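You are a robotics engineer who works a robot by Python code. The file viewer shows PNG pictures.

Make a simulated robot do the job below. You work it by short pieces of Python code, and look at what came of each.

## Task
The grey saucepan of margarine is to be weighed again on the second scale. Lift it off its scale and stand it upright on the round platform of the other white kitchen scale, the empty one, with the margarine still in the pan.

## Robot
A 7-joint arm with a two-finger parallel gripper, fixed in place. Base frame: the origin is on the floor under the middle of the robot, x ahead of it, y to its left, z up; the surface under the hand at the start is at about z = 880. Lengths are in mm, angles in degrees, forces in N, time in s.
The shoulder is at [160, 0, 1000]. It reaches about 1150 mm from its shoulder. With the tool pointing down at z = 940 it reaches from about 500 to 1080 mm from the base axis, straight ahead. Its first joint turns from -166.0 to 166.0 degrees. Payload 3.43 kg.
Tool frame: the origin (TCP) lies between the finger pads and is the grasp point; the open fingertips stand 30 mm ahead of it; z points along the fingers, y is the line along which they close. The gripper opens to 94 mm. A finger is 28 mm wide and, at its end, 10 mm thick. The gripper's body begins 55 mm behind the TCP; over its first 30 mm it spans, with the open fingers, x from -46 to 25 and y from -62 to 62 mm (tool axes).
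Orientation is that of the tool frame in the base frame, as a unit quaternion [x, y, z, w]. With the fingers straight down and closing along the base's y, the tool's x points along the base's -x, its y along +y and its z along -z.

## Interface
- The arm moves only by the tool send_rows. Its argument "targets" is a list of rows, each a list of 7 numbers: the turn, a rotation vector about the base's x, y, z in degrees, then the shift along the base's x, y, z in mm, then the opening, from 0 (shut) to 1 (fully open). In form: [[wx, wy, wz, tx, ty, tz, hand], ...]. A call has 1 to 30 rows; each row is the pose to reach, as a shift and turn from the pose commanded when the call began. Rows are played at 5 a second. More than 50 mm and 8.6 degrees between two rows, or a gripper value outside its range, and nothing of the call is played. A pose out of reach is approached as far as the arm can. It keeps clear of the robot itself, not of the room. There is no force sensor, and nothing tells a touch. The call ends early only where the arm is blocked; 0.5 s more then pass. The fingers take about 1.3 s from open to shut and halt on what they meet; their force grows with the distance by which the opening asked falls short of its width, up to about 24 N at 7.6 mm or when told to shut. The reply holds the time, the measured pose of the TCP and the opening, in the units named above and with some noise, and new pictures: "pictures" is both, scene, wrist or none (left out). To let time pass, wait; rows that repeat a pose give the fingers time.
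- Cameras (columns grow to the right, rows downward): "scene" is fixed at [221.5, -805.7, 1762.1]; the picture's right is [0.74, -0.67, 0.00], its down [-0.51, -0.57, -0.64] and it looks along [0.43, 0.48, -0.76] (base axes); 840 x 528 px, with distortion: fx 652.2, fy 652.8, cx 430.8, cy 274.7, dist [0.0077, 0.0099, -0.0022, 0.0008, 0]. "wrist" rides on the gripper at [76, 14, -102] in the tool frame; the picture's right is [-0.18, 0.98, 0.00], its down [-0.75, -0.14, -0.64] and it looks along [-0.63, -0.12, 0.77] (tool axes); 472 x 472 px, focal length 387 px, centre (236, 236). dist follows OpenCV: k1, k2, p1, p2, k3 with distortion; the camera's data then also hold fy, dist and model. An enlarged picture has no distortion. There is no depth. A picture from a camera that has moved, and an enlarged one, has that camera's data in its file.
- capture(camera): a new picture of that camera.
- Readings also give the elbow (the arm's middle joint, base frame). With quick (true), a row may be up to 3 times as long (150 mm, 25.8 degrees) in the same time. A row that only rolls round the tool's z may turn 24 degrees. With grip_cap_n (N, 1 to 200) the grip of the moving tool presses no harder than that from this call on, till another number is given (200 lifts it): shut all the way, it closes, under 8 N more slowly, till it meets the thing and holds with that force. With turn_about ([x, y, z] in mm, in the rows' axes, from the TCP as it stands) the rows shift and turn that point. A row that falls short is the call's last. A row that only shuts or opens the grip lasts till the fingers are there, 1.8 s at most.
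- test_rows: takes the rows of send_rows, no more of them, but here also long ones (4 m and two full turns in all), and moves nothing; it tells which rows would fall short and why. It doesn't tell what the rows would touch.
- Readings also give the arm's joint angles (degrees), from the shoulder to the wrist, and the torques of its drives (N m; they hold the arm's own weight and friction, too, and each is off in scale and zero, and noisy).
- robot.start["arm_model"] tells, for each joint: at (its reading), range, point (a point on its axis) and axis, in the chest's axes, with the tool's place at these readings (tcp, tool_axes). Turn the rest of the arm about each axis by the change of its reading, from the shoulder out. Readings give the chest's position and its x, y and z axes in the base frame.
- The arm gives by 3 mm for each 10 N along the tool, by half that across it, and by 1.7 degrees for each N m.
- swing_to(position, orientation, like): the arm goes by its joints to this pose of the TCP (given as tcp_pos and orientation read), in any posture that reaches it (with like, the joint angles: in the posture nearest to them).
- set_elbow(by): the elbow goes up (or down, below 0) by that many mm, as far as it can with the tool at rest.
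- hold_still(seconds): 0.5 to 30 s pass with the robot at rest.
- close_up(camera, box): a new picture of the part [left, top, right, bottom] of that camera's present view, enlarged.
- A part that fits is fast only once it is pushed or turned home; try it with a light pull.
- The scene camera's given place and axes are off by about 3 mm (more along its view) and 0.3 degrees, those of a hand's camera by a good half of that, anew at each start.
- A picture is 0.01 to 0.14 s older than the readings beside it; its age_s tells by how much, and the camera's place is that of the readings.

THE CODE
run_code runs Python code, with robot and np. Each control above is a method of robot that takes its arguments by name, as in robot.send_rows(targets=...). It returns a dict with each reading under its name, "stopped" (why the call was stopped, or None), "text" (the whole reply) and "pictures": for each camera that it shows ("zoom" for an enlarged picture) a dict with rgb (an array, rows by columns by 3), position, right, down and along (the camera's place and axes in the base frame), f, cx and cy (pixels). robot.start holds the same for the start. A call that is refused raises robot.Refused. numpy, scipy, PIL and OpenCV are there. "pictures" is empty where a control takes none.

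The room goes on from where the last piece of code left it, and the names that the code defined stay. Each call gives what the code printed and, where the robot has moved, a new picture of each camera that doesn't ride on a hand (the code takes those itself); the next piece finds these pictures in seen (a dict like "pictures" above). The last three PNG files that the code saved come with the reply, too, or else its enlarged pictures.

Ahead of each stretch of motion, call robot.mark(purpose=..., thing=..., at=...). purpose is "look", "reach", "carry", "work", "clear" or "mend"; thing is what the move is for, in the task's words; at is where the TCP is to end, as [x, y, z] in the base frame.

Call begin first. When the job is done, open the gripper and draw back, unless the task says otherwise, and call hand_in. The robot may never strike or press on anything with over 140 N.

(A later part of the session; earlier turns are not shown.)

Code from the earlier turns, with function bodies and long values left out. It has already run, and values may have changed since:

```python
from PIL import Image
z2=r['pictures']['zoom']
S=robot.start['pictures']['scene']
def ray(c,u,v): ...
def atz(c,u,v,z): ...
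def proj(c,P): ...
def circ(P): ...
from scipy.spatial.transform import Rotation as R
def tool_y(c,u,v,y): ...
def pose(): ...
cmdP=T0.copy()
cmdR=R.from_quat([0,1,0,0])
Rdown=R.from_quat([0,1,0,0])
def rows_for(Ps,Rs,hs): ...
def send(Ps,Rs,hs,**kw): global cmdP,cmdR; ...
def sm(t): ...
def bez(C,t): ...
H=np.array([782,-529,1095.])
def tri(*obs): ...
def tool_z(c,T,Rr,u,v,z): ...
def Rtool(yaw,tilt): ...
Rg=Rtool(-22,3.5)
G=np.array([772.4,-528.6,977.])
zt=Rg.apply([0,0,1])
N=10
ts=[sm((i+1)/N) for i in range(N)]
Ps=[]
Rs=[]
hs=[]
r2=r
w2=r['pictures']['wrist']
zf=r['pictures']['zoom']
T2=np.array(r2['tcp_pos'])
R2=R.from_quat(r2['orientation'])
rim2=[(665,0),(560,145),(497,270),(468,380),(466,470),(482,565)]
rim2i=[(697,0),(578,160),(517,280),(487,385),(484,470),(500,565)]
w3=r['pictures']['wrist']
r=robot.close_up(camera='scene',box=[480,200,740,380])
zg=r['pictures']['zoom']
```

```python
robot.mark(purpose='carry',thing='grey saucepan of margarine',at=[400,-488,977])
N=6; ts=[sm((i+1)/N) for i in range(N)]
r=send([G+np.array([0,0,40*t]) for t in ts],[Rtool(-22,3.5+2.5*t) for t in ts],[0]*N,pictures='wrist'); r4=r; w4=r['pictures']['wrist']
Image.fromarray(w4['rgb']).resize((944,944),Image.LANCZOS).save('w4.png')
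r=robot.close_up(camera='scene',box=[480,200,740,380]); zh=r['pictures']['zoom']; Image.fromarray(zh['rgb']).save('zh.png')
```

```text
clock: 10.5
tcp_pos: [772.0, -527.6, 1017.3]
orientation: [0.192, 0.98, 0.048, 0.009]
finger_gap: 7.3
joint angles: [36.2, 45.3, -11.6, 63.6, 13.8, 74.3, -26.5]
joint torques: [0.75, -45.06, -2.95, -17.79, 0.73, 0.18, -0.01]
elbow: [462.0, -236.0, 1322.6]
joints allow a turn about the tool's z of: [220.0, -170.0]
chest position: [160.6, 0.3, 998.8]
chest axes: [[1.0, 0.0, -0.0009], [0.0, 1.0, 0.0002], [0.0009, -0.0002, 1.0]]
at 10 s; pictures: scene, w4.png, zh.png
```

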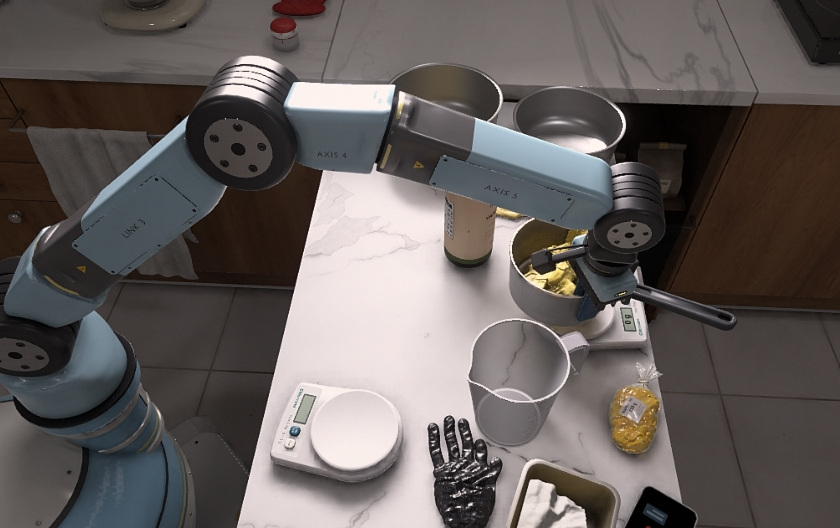

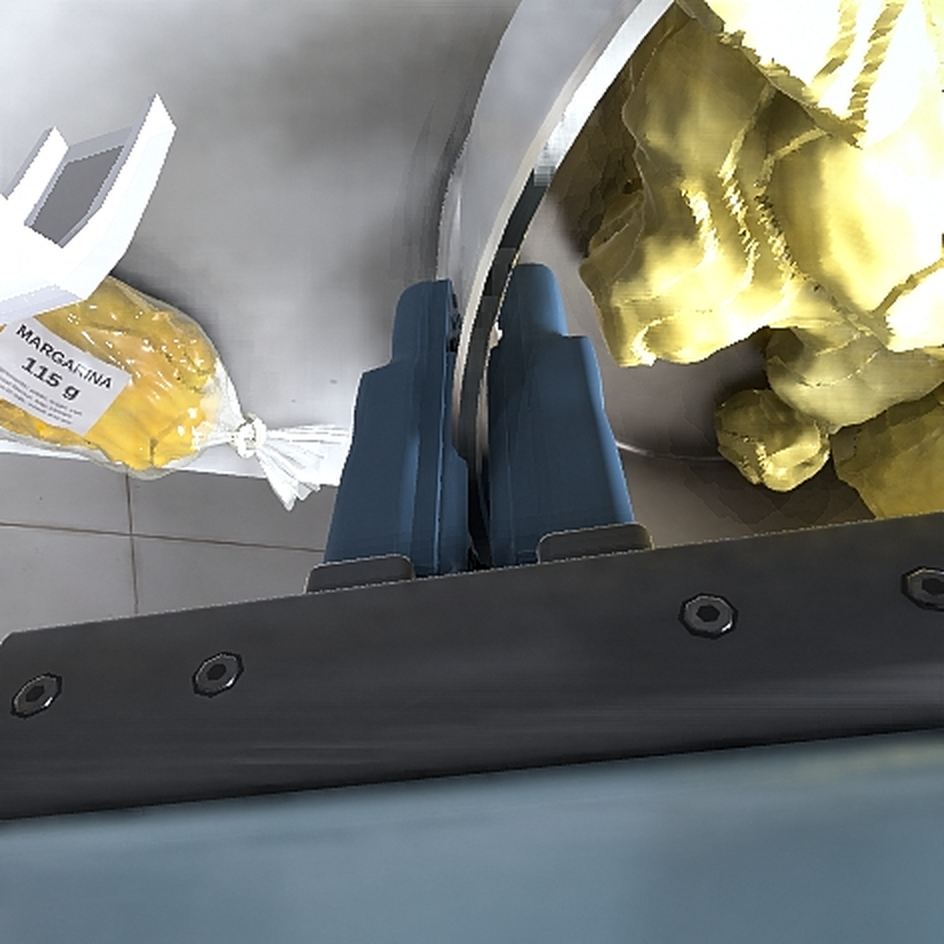

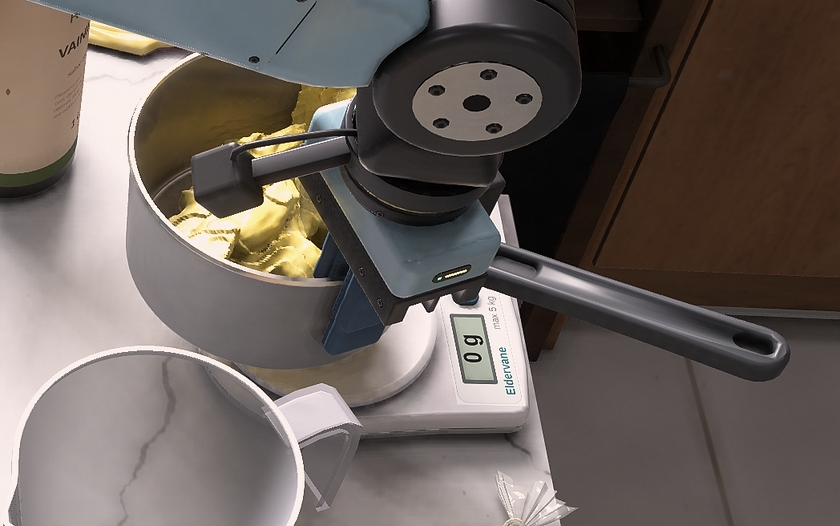

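```python
pc_t=np.array([427,-412.]); yawD=-27
off0=np.array([32.8,73.1,0]); offD=R.from_euler('z',yawD+22,degrees=True).apply(off0)
D=np.array([pc_t[0]-offD[0],pc_t[1]-offD[1],977.]); print(D)
A=cmdP.copy(); B=D+[0,0,28]
C=[A,A+[0,0,150],[772,-520,1200],[560,-470,1170],[D[0],D[1],1210],[D[0],D[1],1130],B]
u=np.linspace(0,1,800); Q=np.array([bez(C,t) for t in u]); s=np.r_[0,np.cumsum(np.linalg.norm(np.diff(Q,axis=0),axis=1))]
N=26; ts=[sm((i+1)/N) for i in range(N)]
Ps=[np.array([np.interp(t*s[-1],s,Q[:,k]) for k in range(3)]) for t in ts]
Rs=[Rtool(-22+(yawD+22)*t,6.0-1.0*t) for t in ts]
for P,t in zip(Ps,ts):
    c=P+R.from_euler('z',(yawD+22)*t,degrees=True).apply(off0)
    print(P,'bottom z',round(P[2]-62),'gap jug',round(np.linalg.norm(c[:2]-[624,-536])-65-84),'gap spout',round(np.linalg.norm(c[:2]-[550,-511])-84),'bottle',round(np.linalg.norm(c[:2]-[812,-252])-42-84))
print(s[-1],np.linalg.norm(np.diff(np.array([A]+Ps),axis=0),axis=1).max())
print(robot.test_rows(targets=[[float(x) for x in row] for row in rows_for(Ps,Rs,[0]*N)])['text'])
```

```text
[ 387.95 -481.96  977.  ]
[ 772.4  -528.6  1019.65] bottom z 958 gap jug 49 gap spout 177 bottle 78
[ 772.39 -528.58 1027.31] bottom z 965 gap jug 49 gap spout 177 bottle 78
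[ 772.32 -528.5  1039.57] bottom z 978 gap jug 49 gap spout 177 bottle 78
[ 771.96 -528.25 1056.01] bottom z 994 gap jug 49 gap spout 177 bottle 77
[ 770.7  -527.61 1076.16] bottom z 1014 gap jug 49 gap spout 176 bottle 77
[ 766.98 -526.2  1099.35] bottom z 1037 gap jug 46 gap spout 173 bottle 76
[ 757.61 -523.33 1123.84] bottom z 1062 gap jug 39 gap spout 165 bottle 74
[ 739.03 -518.64 1145.35] bottom z 1083 gap jug 25 gap spout 148 bottle 72
[ 712.47 -512.96 1160.21] bottom z 1098 gap jug 7 gap spout 125 bottle 74
[ 681.58 -507.27 1169.33] bottom z 1107 gap jug -12 gap spout 99 bottle 81
[ 648.43 -501.93 1174.61] bottom z 1113 gap jug -27 gap spout 72 bottle 93
[ 614.04 -497.09 1177.17] bottom z 1115 gap jug -35 gap spout 47 bottle 111
[ 579.05 -492.83 1177.53] bottom z 1116 gap jug -34 gap spout 27 bottle 134
[ 544.04 -489.19 1175.77] bottom z 1114 gap jug -23 gap spout 14 bottle 159
[ 509.59 -486.22 1171.59] bottom z 1110 gap jug -5 gap spout 12 bottle 186
[ 476.48 -483.97 1164.3 ] bottom z 1102 gap jug 16 gap spout 21 bottle 213
[ 445.97 -482.49 1152.64] bottom z 1091 gap jug 39 gap spout 36 bottle 239
[ 420.45 -481.77 1135.12] bottom z 1073 gap jug 59 gap spout 52 bottle 262
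[ 403.03 -481.64 1112.13] bottom z 1050 gap jug 73 gap spout 64 bottle 278
[ 393.89 -481.76 1087.35] bottom z 1025 gap jug 80 gap spout 70 bottle 286
[ 389.94 -481.87 1064.16] bottom z 1002 gap jug 83 gap spout 73 bottle 289
[ 388.49 -481.93 1044.01] bottom z 982 gap jug 84 gap spout 74 bottle 291
[ 388.05 -481.96 1027.57] bottom z 966 gap jug 84 gap spout 74 bottle 291
[ 387.96 -481.96 1015.31] bottom z 953 gap jug 84 gap spout 74 bottle 291
[ 387.95 -481.96 1007.65] bottom z 946 gap jug 84 gap spout 74 bottle 291
[ 387.95 -481.96 1005.  ] bottom z 943 gap jug 84 gap spout 74 bottle 291
612.2467095213781 35.246547502629525
every row is in reach
at 10 s; pictures: scene
```

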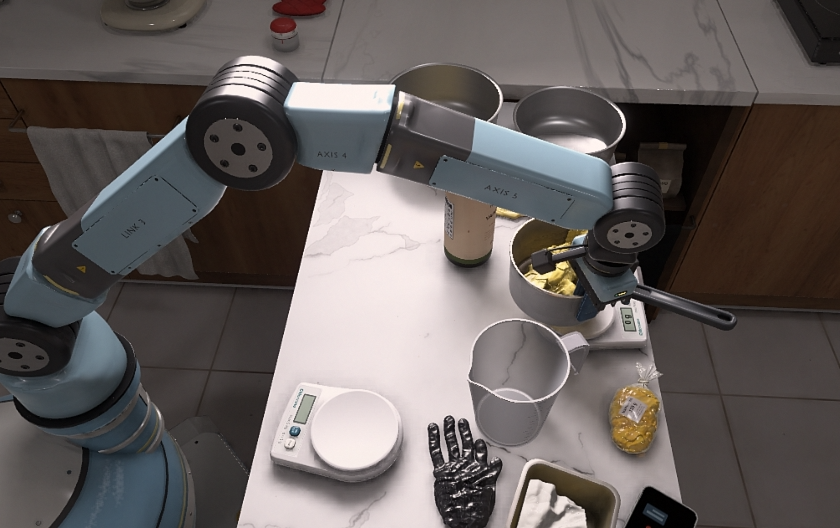

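```python
C=[A,A+[0,0,130],[772,-520,1180],[560,-470,1150],[D[0],D[1],1180],[D[0],D[1],1110],B]
Q=np.array([bez(C,t) for t in u]); s=np.r_[0,np.cumsum(np.linalg.norm(np.diff(Q,axis=0),axis=1))]
Ps=[np.array([np.interp(t*s[-1],s,Q[:,k]) for k in range(3)]) for t in ts]
robot.mark(purpose='carry',thing='grey saucepan of margarine',at=[float(x) for x in D])
r=send(Ps,Rs,[0]*N,pictures='wrist'); r5=r; w5=r['pictures']['wrist']
Image.fromarray(w5['rgb']).resize((944,944),Image.LANCZOS).save('w5.png')
r=robot.close_up(camera='scene',box=[240,320,520,528]); zi=r['pictures']['zoom']; Image.fromarray(zi['rgb']).save('zi.png')
```

```text
clock: 16.0
tcp_pos: [387.1, -480.3, 1005.0]
orientation: [0.232, 0.972, 0.042, 0.009]
finger_gap: 7.3
joint angles: [50.1, 16.9, -19.0, 114.6, 11.4, 53.3, -48.7]
joint torques: [0.42, -26.17, -2.89, -15.34, 0.26, 0.44, 0.07]
elbow: [266.3, -148.0, 1465.1]
joints allow a turn about the tool's z of: [270.0, -130.0]
chest position: [160.3, 0.3, 998.8]
chest axes: [[1.0, 0.0, -0.0006], [0.0, 1.0, 0.0002], [0.0006, -0.0002, 1.0]]
at 16 s; pictures: scene, w5.png, zi.png
```

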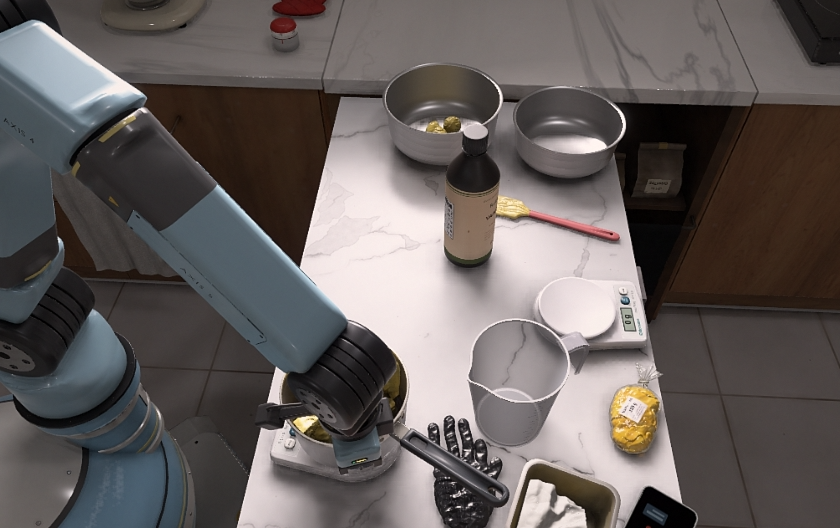

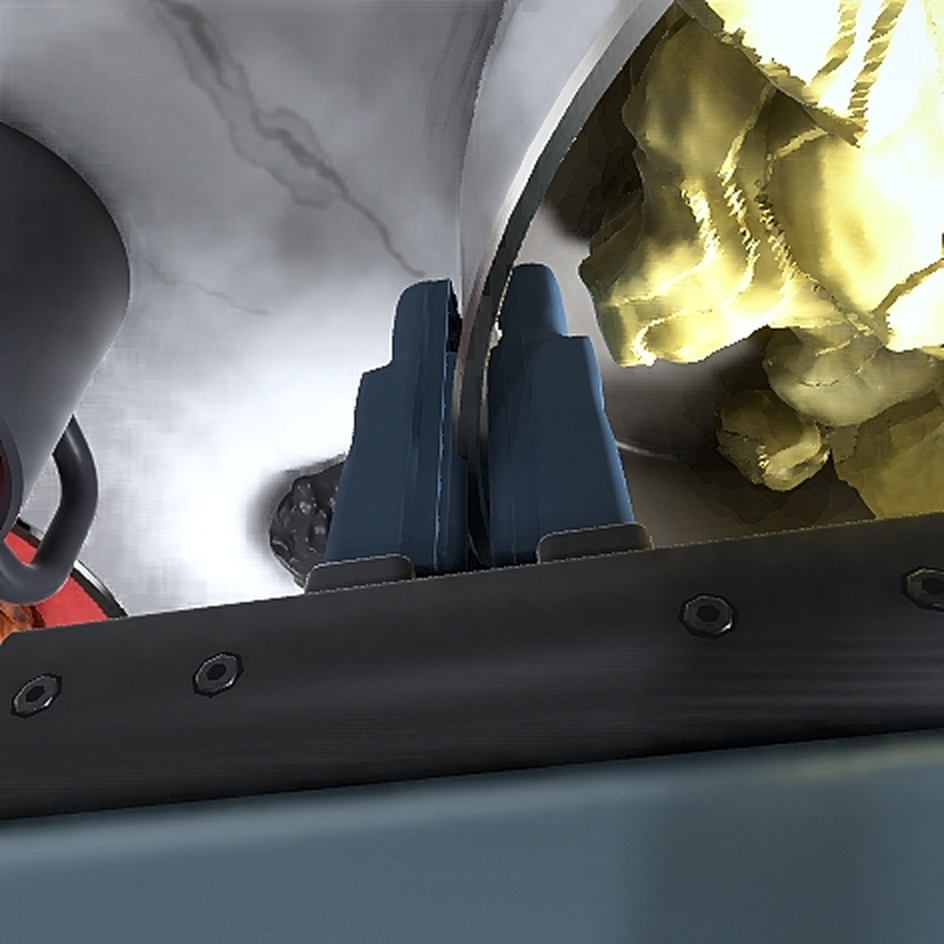

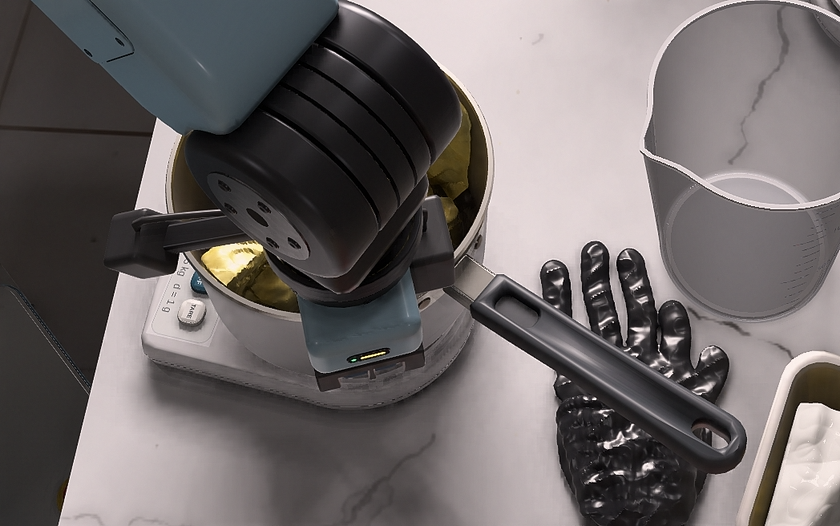

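```python
print('mug base',atz(w5,130/2,275/2,882),atz(w5,60/2,155/2,882),'mug rim',[atz(w5,20/2,490/2,z) for z in (960,980,1000)],'handle',[atz(w5,95/2,500/2,z) for z in (930,960)])
zr=997+28
print('rim now',circ([atz(zi,u_,v_,zr) for u_,v_ in [(166,190),(175,145),(200,275),(250,308),(290,318),(494,170),(485,215),(470,90),(460,255)]]))
r=robot.close_up(camera='scene',box=[520,265,660,360]); zj=r['pictures']['zoom']; Image.fromarray(zj['rgb']).save('zj.png')
print('plat',circ([atz(z2,u_,v_,915) for u_,v_ in [(291,260),(465,111),(621,240),(450,413),(340,162),(570,145),(575,360),(335,365)]]))
print('handle tip',atz(zi,738,455,1020+28))
```

```text
mug base [ 349.69 -570.54  882.  ] [ 316.51 -556.4   882.  ] mug rim [array([ 357.43, -589.66,  960.  ]), array([ 352.54, -569.82,  980.  ]), array([ 347.64, -549.99, 1000.  ])] handle [array([ 380.48, -607.42,  930.  ]), array([ 370.48, -579.7 ,  960.  ])]
rim now (array([ 429.1, -410.5]), np.float64(83.5), array([ 0.1, -0.5,  0.5,  0.2, -0.3, -0.3,  0.2,  0.4, -0.2]))
plat (array([ 430. , -414.7]), np.float64(62.0), array([ 0.7, -0.2, -0.2,  0.4,  0.4, -0.3,  0.5, -1.4]))
handle tip [ 467.55 -657.58 1048.  ]
at 16 s; pictures: zj.png
```

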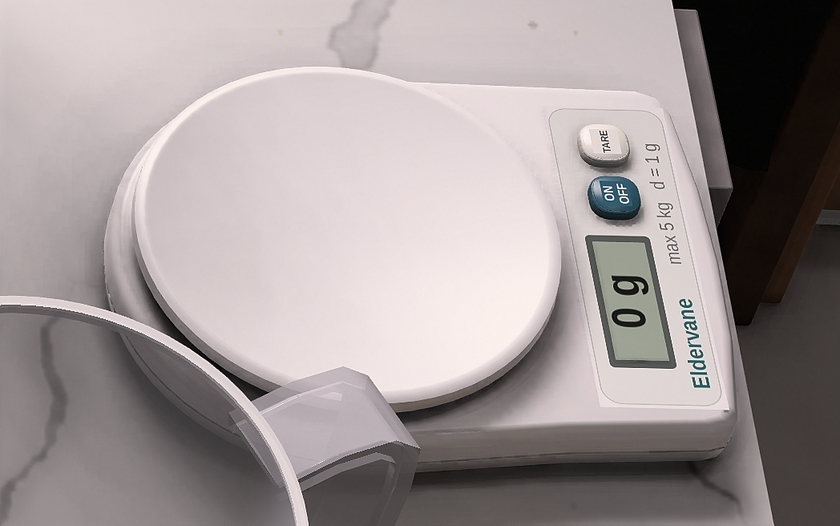

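```python
c_src=circ([atz(zj,u_,v_,915) for u_,v_ in [(135,200),(310,67),(560,250),(420,399),(190,100),(470,112),(520,350),(200,322)]]); print('first platform',c_src)
assert abs(c_src[1]-62)<2.5
D=np.array([388.8,-485,976.]); N=7; ts=[sm((i+1)/N) for i in range(N)]
Ps=[np.r_[B[:2]+(D[:2]-B[:2])*min(1,t*1.6),B[2]+(D[2]-B[2])*t] for t in ts]
robot.mark(purpose='carry',thing='grey saucepan of margarine',at=[float(x) for x in D])
r=send(Ps,[Rtool(yawD,5-0.5*t) for t in ts],[0]*N,pictures='wrist'); r6=r; w6=r['pictures']['wrist']
Image.fromarray(w6['rgb']).resize((944,944),Image.LANCZOS).save('w6.png')
r=robot.close_up(camera='scene',box=[240,320,520,528]); zk=r['pictures']['zoom']; Image.fromarray(zk['rgb']).save('zk.png')
```

```text
first platform (array([ 832.5, -485.2]), np.float64(61.7), array([ 0.8, -0.7, -0.2,  1.3,  1.4, -0.6,  0.4, -2.5]))
clock: 17.9
tcp_pos: [387.8, -485.5, 978.1]
orientation: [0.233, 0.972, 0.042, 0.009]
finger_gap: 7.3
joint angles: [50.7, 19.2, -18.6, 115.5, 12.6, 50.1, -49.9]
joint torques: [0.38, -27.14, -3.42, -14.33, 0.22, 0.51, 0.02]
elbow: [275.1, -162.9, 1455.7]
joints allow a turn about the tool's z of: [270.0, -200.0]
chest position: [160.3, 0.4, 998.8]
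chest axes: [[1.0, 0.0, -0.0006], [0.0, 1.0, 0.0001], [0.0006, -0.0001, 1.0]]
at 18 s; pictures: scene, w6.png, zk.png
```

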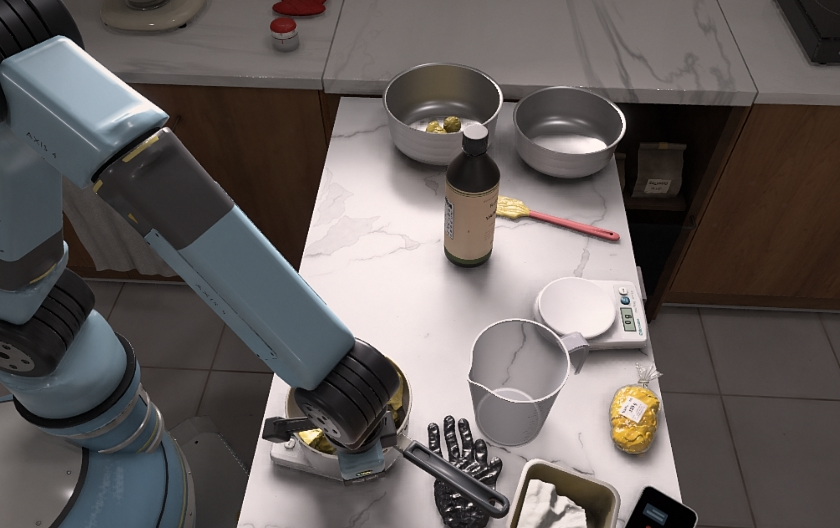

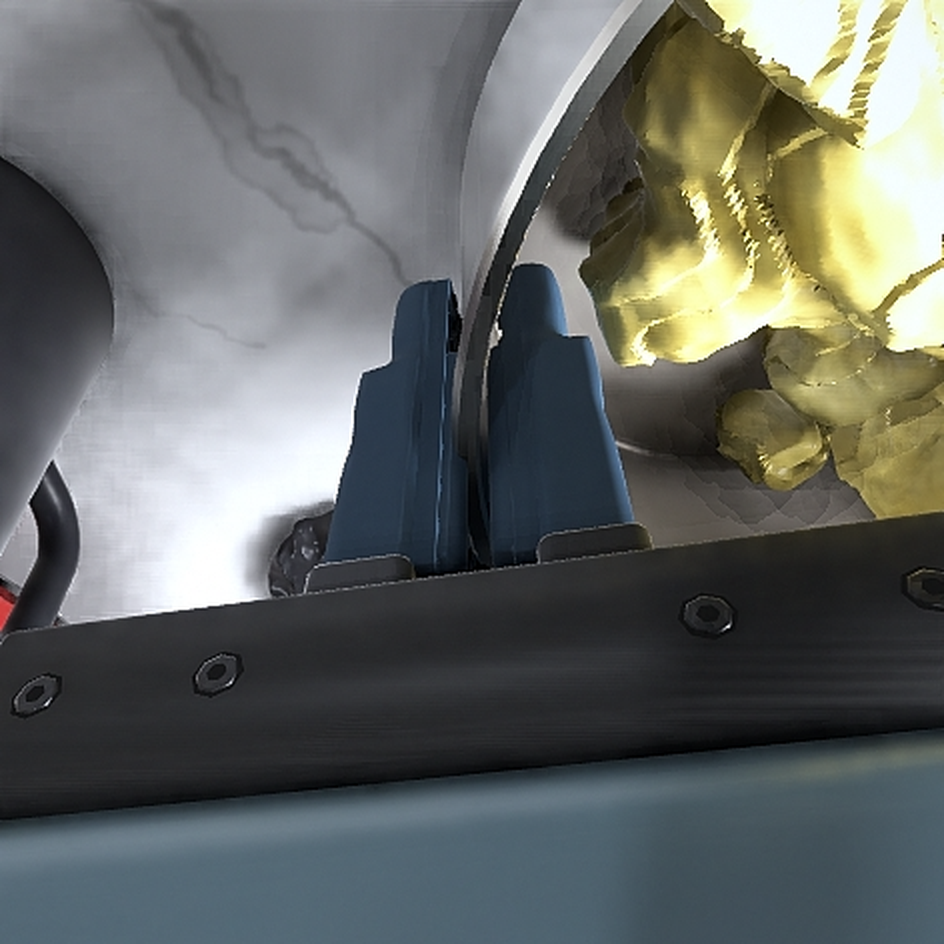

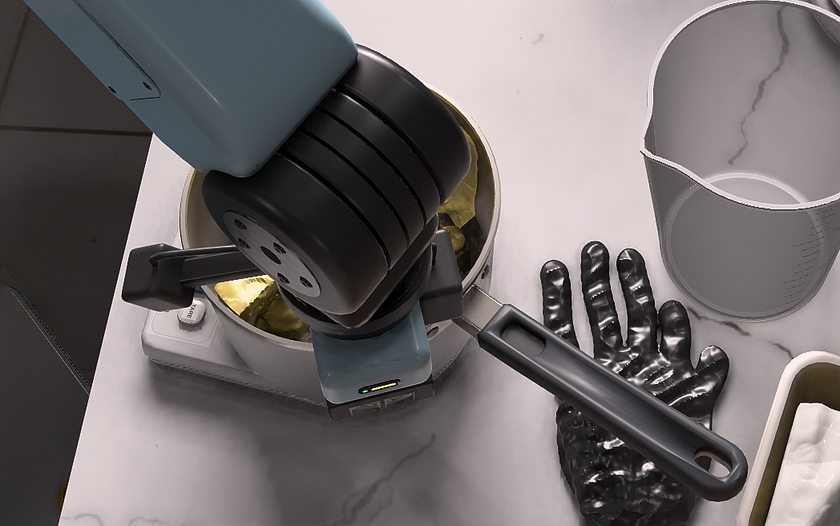

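```python
r=send([D-[0,0,2],D-[0,0,3.5]],[Rtool(yawD,4.3),Rtool(yawD,4.1)],[0,0],pictures='wrist'); r7=r; w7=r['pictures']['wrist']
Image.fromarray(w7['rgb']).resize((944,944),Image.LANCZOS).save('w7.png')
```

```text
clock: 18.5
tcp_pos: [387.7, -485.3, 977.8]
orientation: [0.233, 0.972, 0.041, 0.01]
finger_gap: 7.3
joint angles: [50.6, 19.2, -18.7, 115.6, 12.5, 49.9, -49.8]
joint torques: [1.05, -21.92, -2.3, -10.46, -0.01, -0.09, 0.05]
elbow: [275.1, -162.9, 1455.7]
joints allow a turn about the tool's z of: [270.0, -190.0]
chest position: [160.1, 0.5, 998.9]
chest axes: [[1.0, 0.0, -0.0004], [0.0, 1.0, 0.0], [0.0004, 0.0, 1.0]]
at 19 s; pictures: scene, w7.png
```

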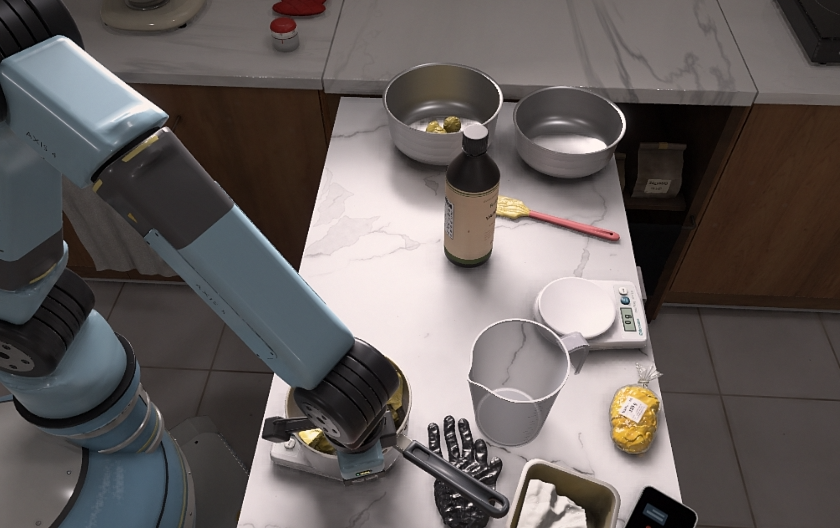

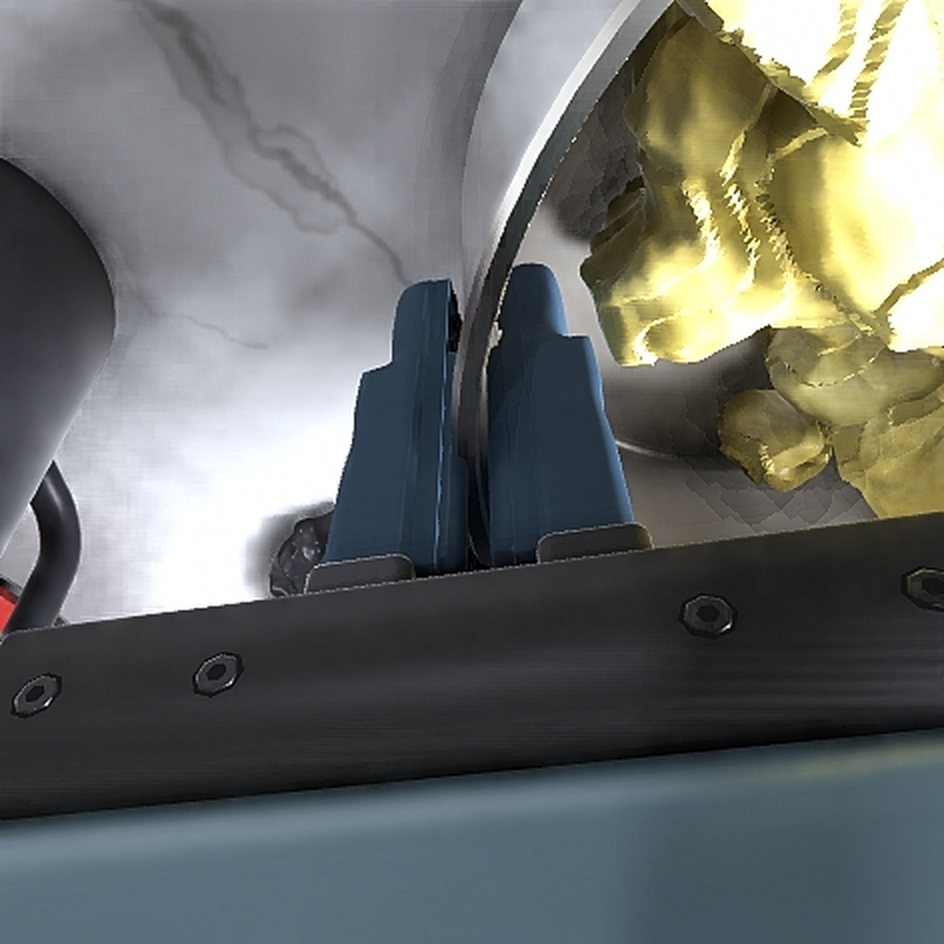

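```python
E=np.array([440,-350,1170.])
robot.mark(purpose='clear',thing='grey saucepan of margarine',at=[float(x) for x in E])
r=send([cmdP.copy()],[cmdR],[0.22])
assert r['finger_gap']>15
A=cmdP.copy(); zt=cmdR.apply([0,0,1])
C=[A,A-zt*90,A-zt*150,[400,-470,1170],E]
Q=np.array([bez(C,t) for t in u]); s=np.r_[0,np.cumsum(np.linalg.norm(np.diff(Q,axis=0),axis=1))]
N=15; ts=[sm((i+1)/N) for i in range(N)]
Ps=[np.array([np.interp(t*s[-1],s,Q[:,k]) for k in range(3)]) for t in ts]
k=[float(np.clip((P[2]-1060)/(E[2]-1060),0,1)) for P in Ps]
print(np.array(Ps))
r=send(Ps,[Rtool(yawD,4.1*(1-a)) for a in k],[0.22+0.78*a for a in k],pictures='wrist'); w8=r['pictures']['wrist']
Image.fromarray(w8['rgb']).resize((944,944),Image.LANCZOS).save('w8.png')
r=robot.close_up(camera='scene',box=[240,320,520,528]); zl=r['pictures']['zoom']; Image.fromarray(zl['rgb']).save('zl.png')
```

```text
clock: 19.6
tcp_pos: [387.3, -483.3, 973.2]
orientation: [0.234, 0.971, 0.036, 0.008]
finger_gap: 20.4
joint angles: [50.3, 19.4, -18.8, 116.1, 12.2, 49.0, -49.5]
joint torques: [0.26, -24.13, -2.85, -12.57, -0.07, 0.02, 0.13]
elbow: [282.4, -165.8, 1458.5]
joints allow a turn about the tool's z of: [270.0, -190.0]
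chest position: [160.2, 0.5, 998.9]
chest axes: [[1.0, 0.0, -0.0005], [0.0, 1.0, 0.0], [0.0005, 0.0, 1.0]]
[[ 388.68 -485.24  976.29]
 [ 388.33 -485.92  986.97]
 [ 387.84 -486.89 1003.47]
 [ 387.37 -487.89 1024.75]
 [ 387.24 -488.24 1049.77]
 [ 388.12 -486.6  1077.37]
 [ 391.03 -480.5  1105.78]
 [ 397.03 -466.85 1131.41]
 [ 405.55 -445.95 1149.81]
 [ 414.65 -422.2  1160.58]
 [ 423.   -399.31 1166.19]
 [ 430.03 -379.36 1168.78]
 [ 435.38 -363.74 1169.75]
 [ 438.8  -353.61 1169.98]
 [ 440.   -350.   1170.  ]]
clock: 22.9
tcp_pos: [439.6, -348.3, 1172.4]
orientation: [0.235, 0.972, 0.001, 0.001]
finger_gap: 91.6
joint angles: [36.9, -2.8, -13.8, 114.2, -0.5, 68.6, -23.4]
joint torques: [0.75, -12.73, -1.09, -15.15, 0.07, 0.02, -0.02]
elbow: [167.4, -17.1, 1498.0]
joints allow a turn about the tool's z of: [190.0, -150.0]
chest position: [160.1, 0.5, 998.9]
chest axes: [[1.0, 0.0, -0.0004], [0.0, 1.0, 0.0], [0.0004, 0.0, 1.0]]
at 23 s; pictures: scene, w8.png, zl.png
```

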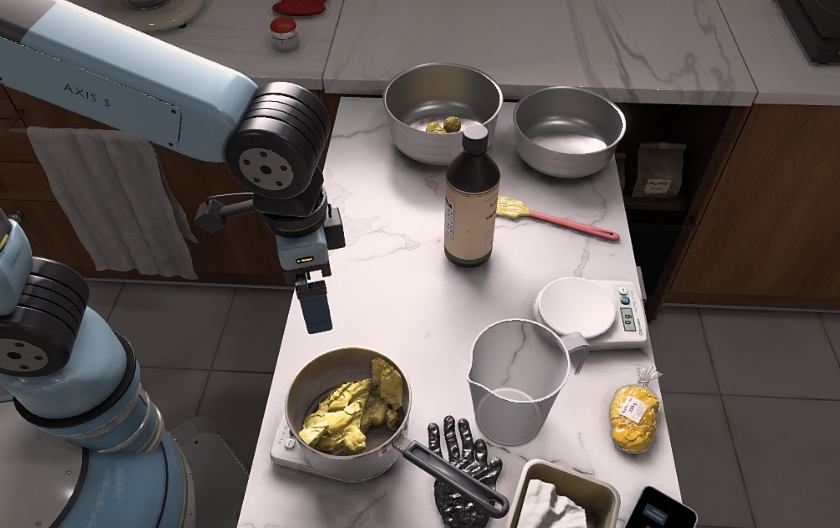

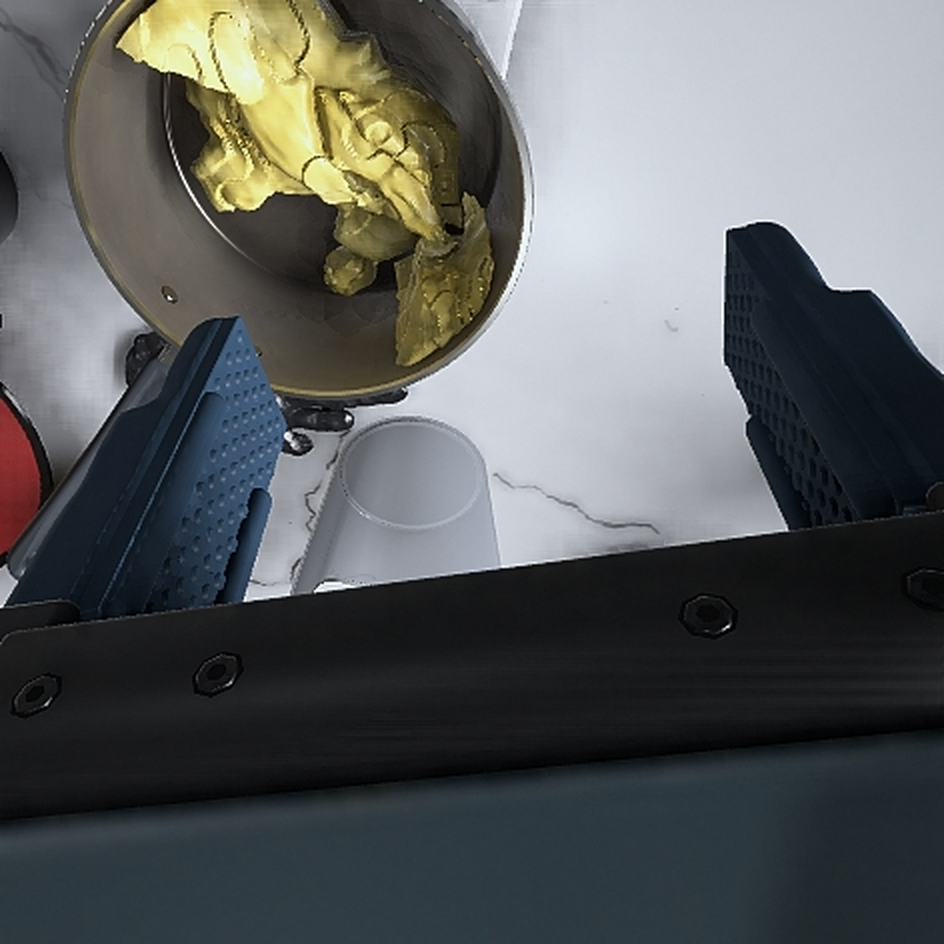

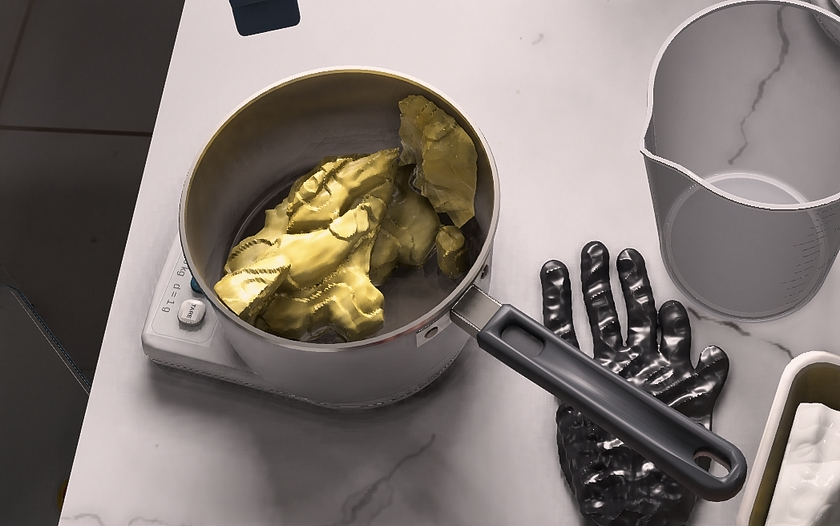

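```python
print('rim',circ([atz(zl,a,b,997) for a,b in [(179,210),(350,66),(501,200),(330,351),(230,105),(460,110),(460,300),(220,312)]]))
print('rim wrist',circ([atz(w8,a/2,b/2,997) for a,b in [(63,130),(100,275),(330,400),(470,345),(534,200),(500,75),(95,5)]]))
S2=robot.capture(camera='scene')['pictures']['scene']
Image.fromarray(((S['rgb'].astype(int)+S2['rgb'])//2).astype('uint8')).resize((1260,792),Image.LANCZOS).save('blend.png')
```

```text
rim (array([ 428.6, -413.5]), np.float64(84.3), array([-1. , -0.5,  0.3, -0.6,  2.6, -2. ,  2. , -1. ]))
rim wrist (array([ 425.4, -415.8]), np.float64(84.0), array([-1.8,  1.2, -0. , -0.6,  0.5, -0.1,  0.7]))
at 23 s; pictures: blend.png
```

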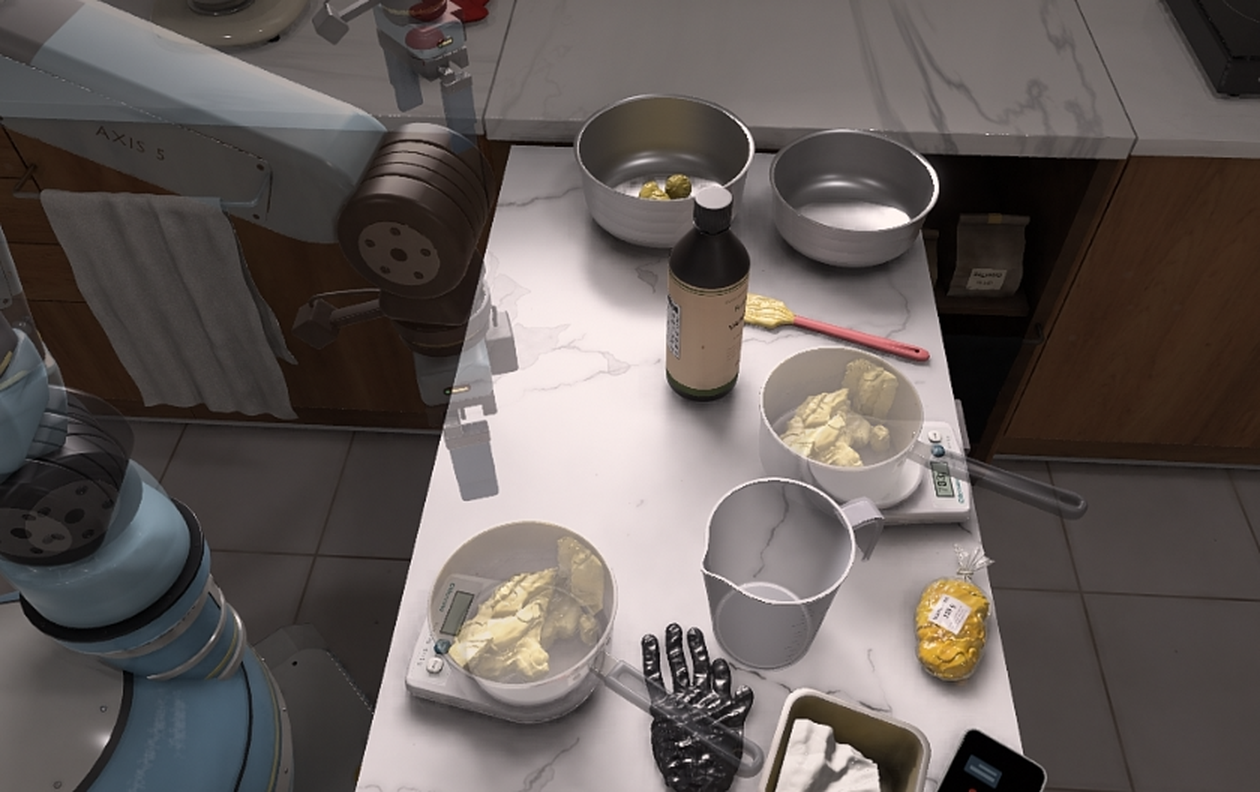

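Request:
hand_in()

```text
Handed in.
```

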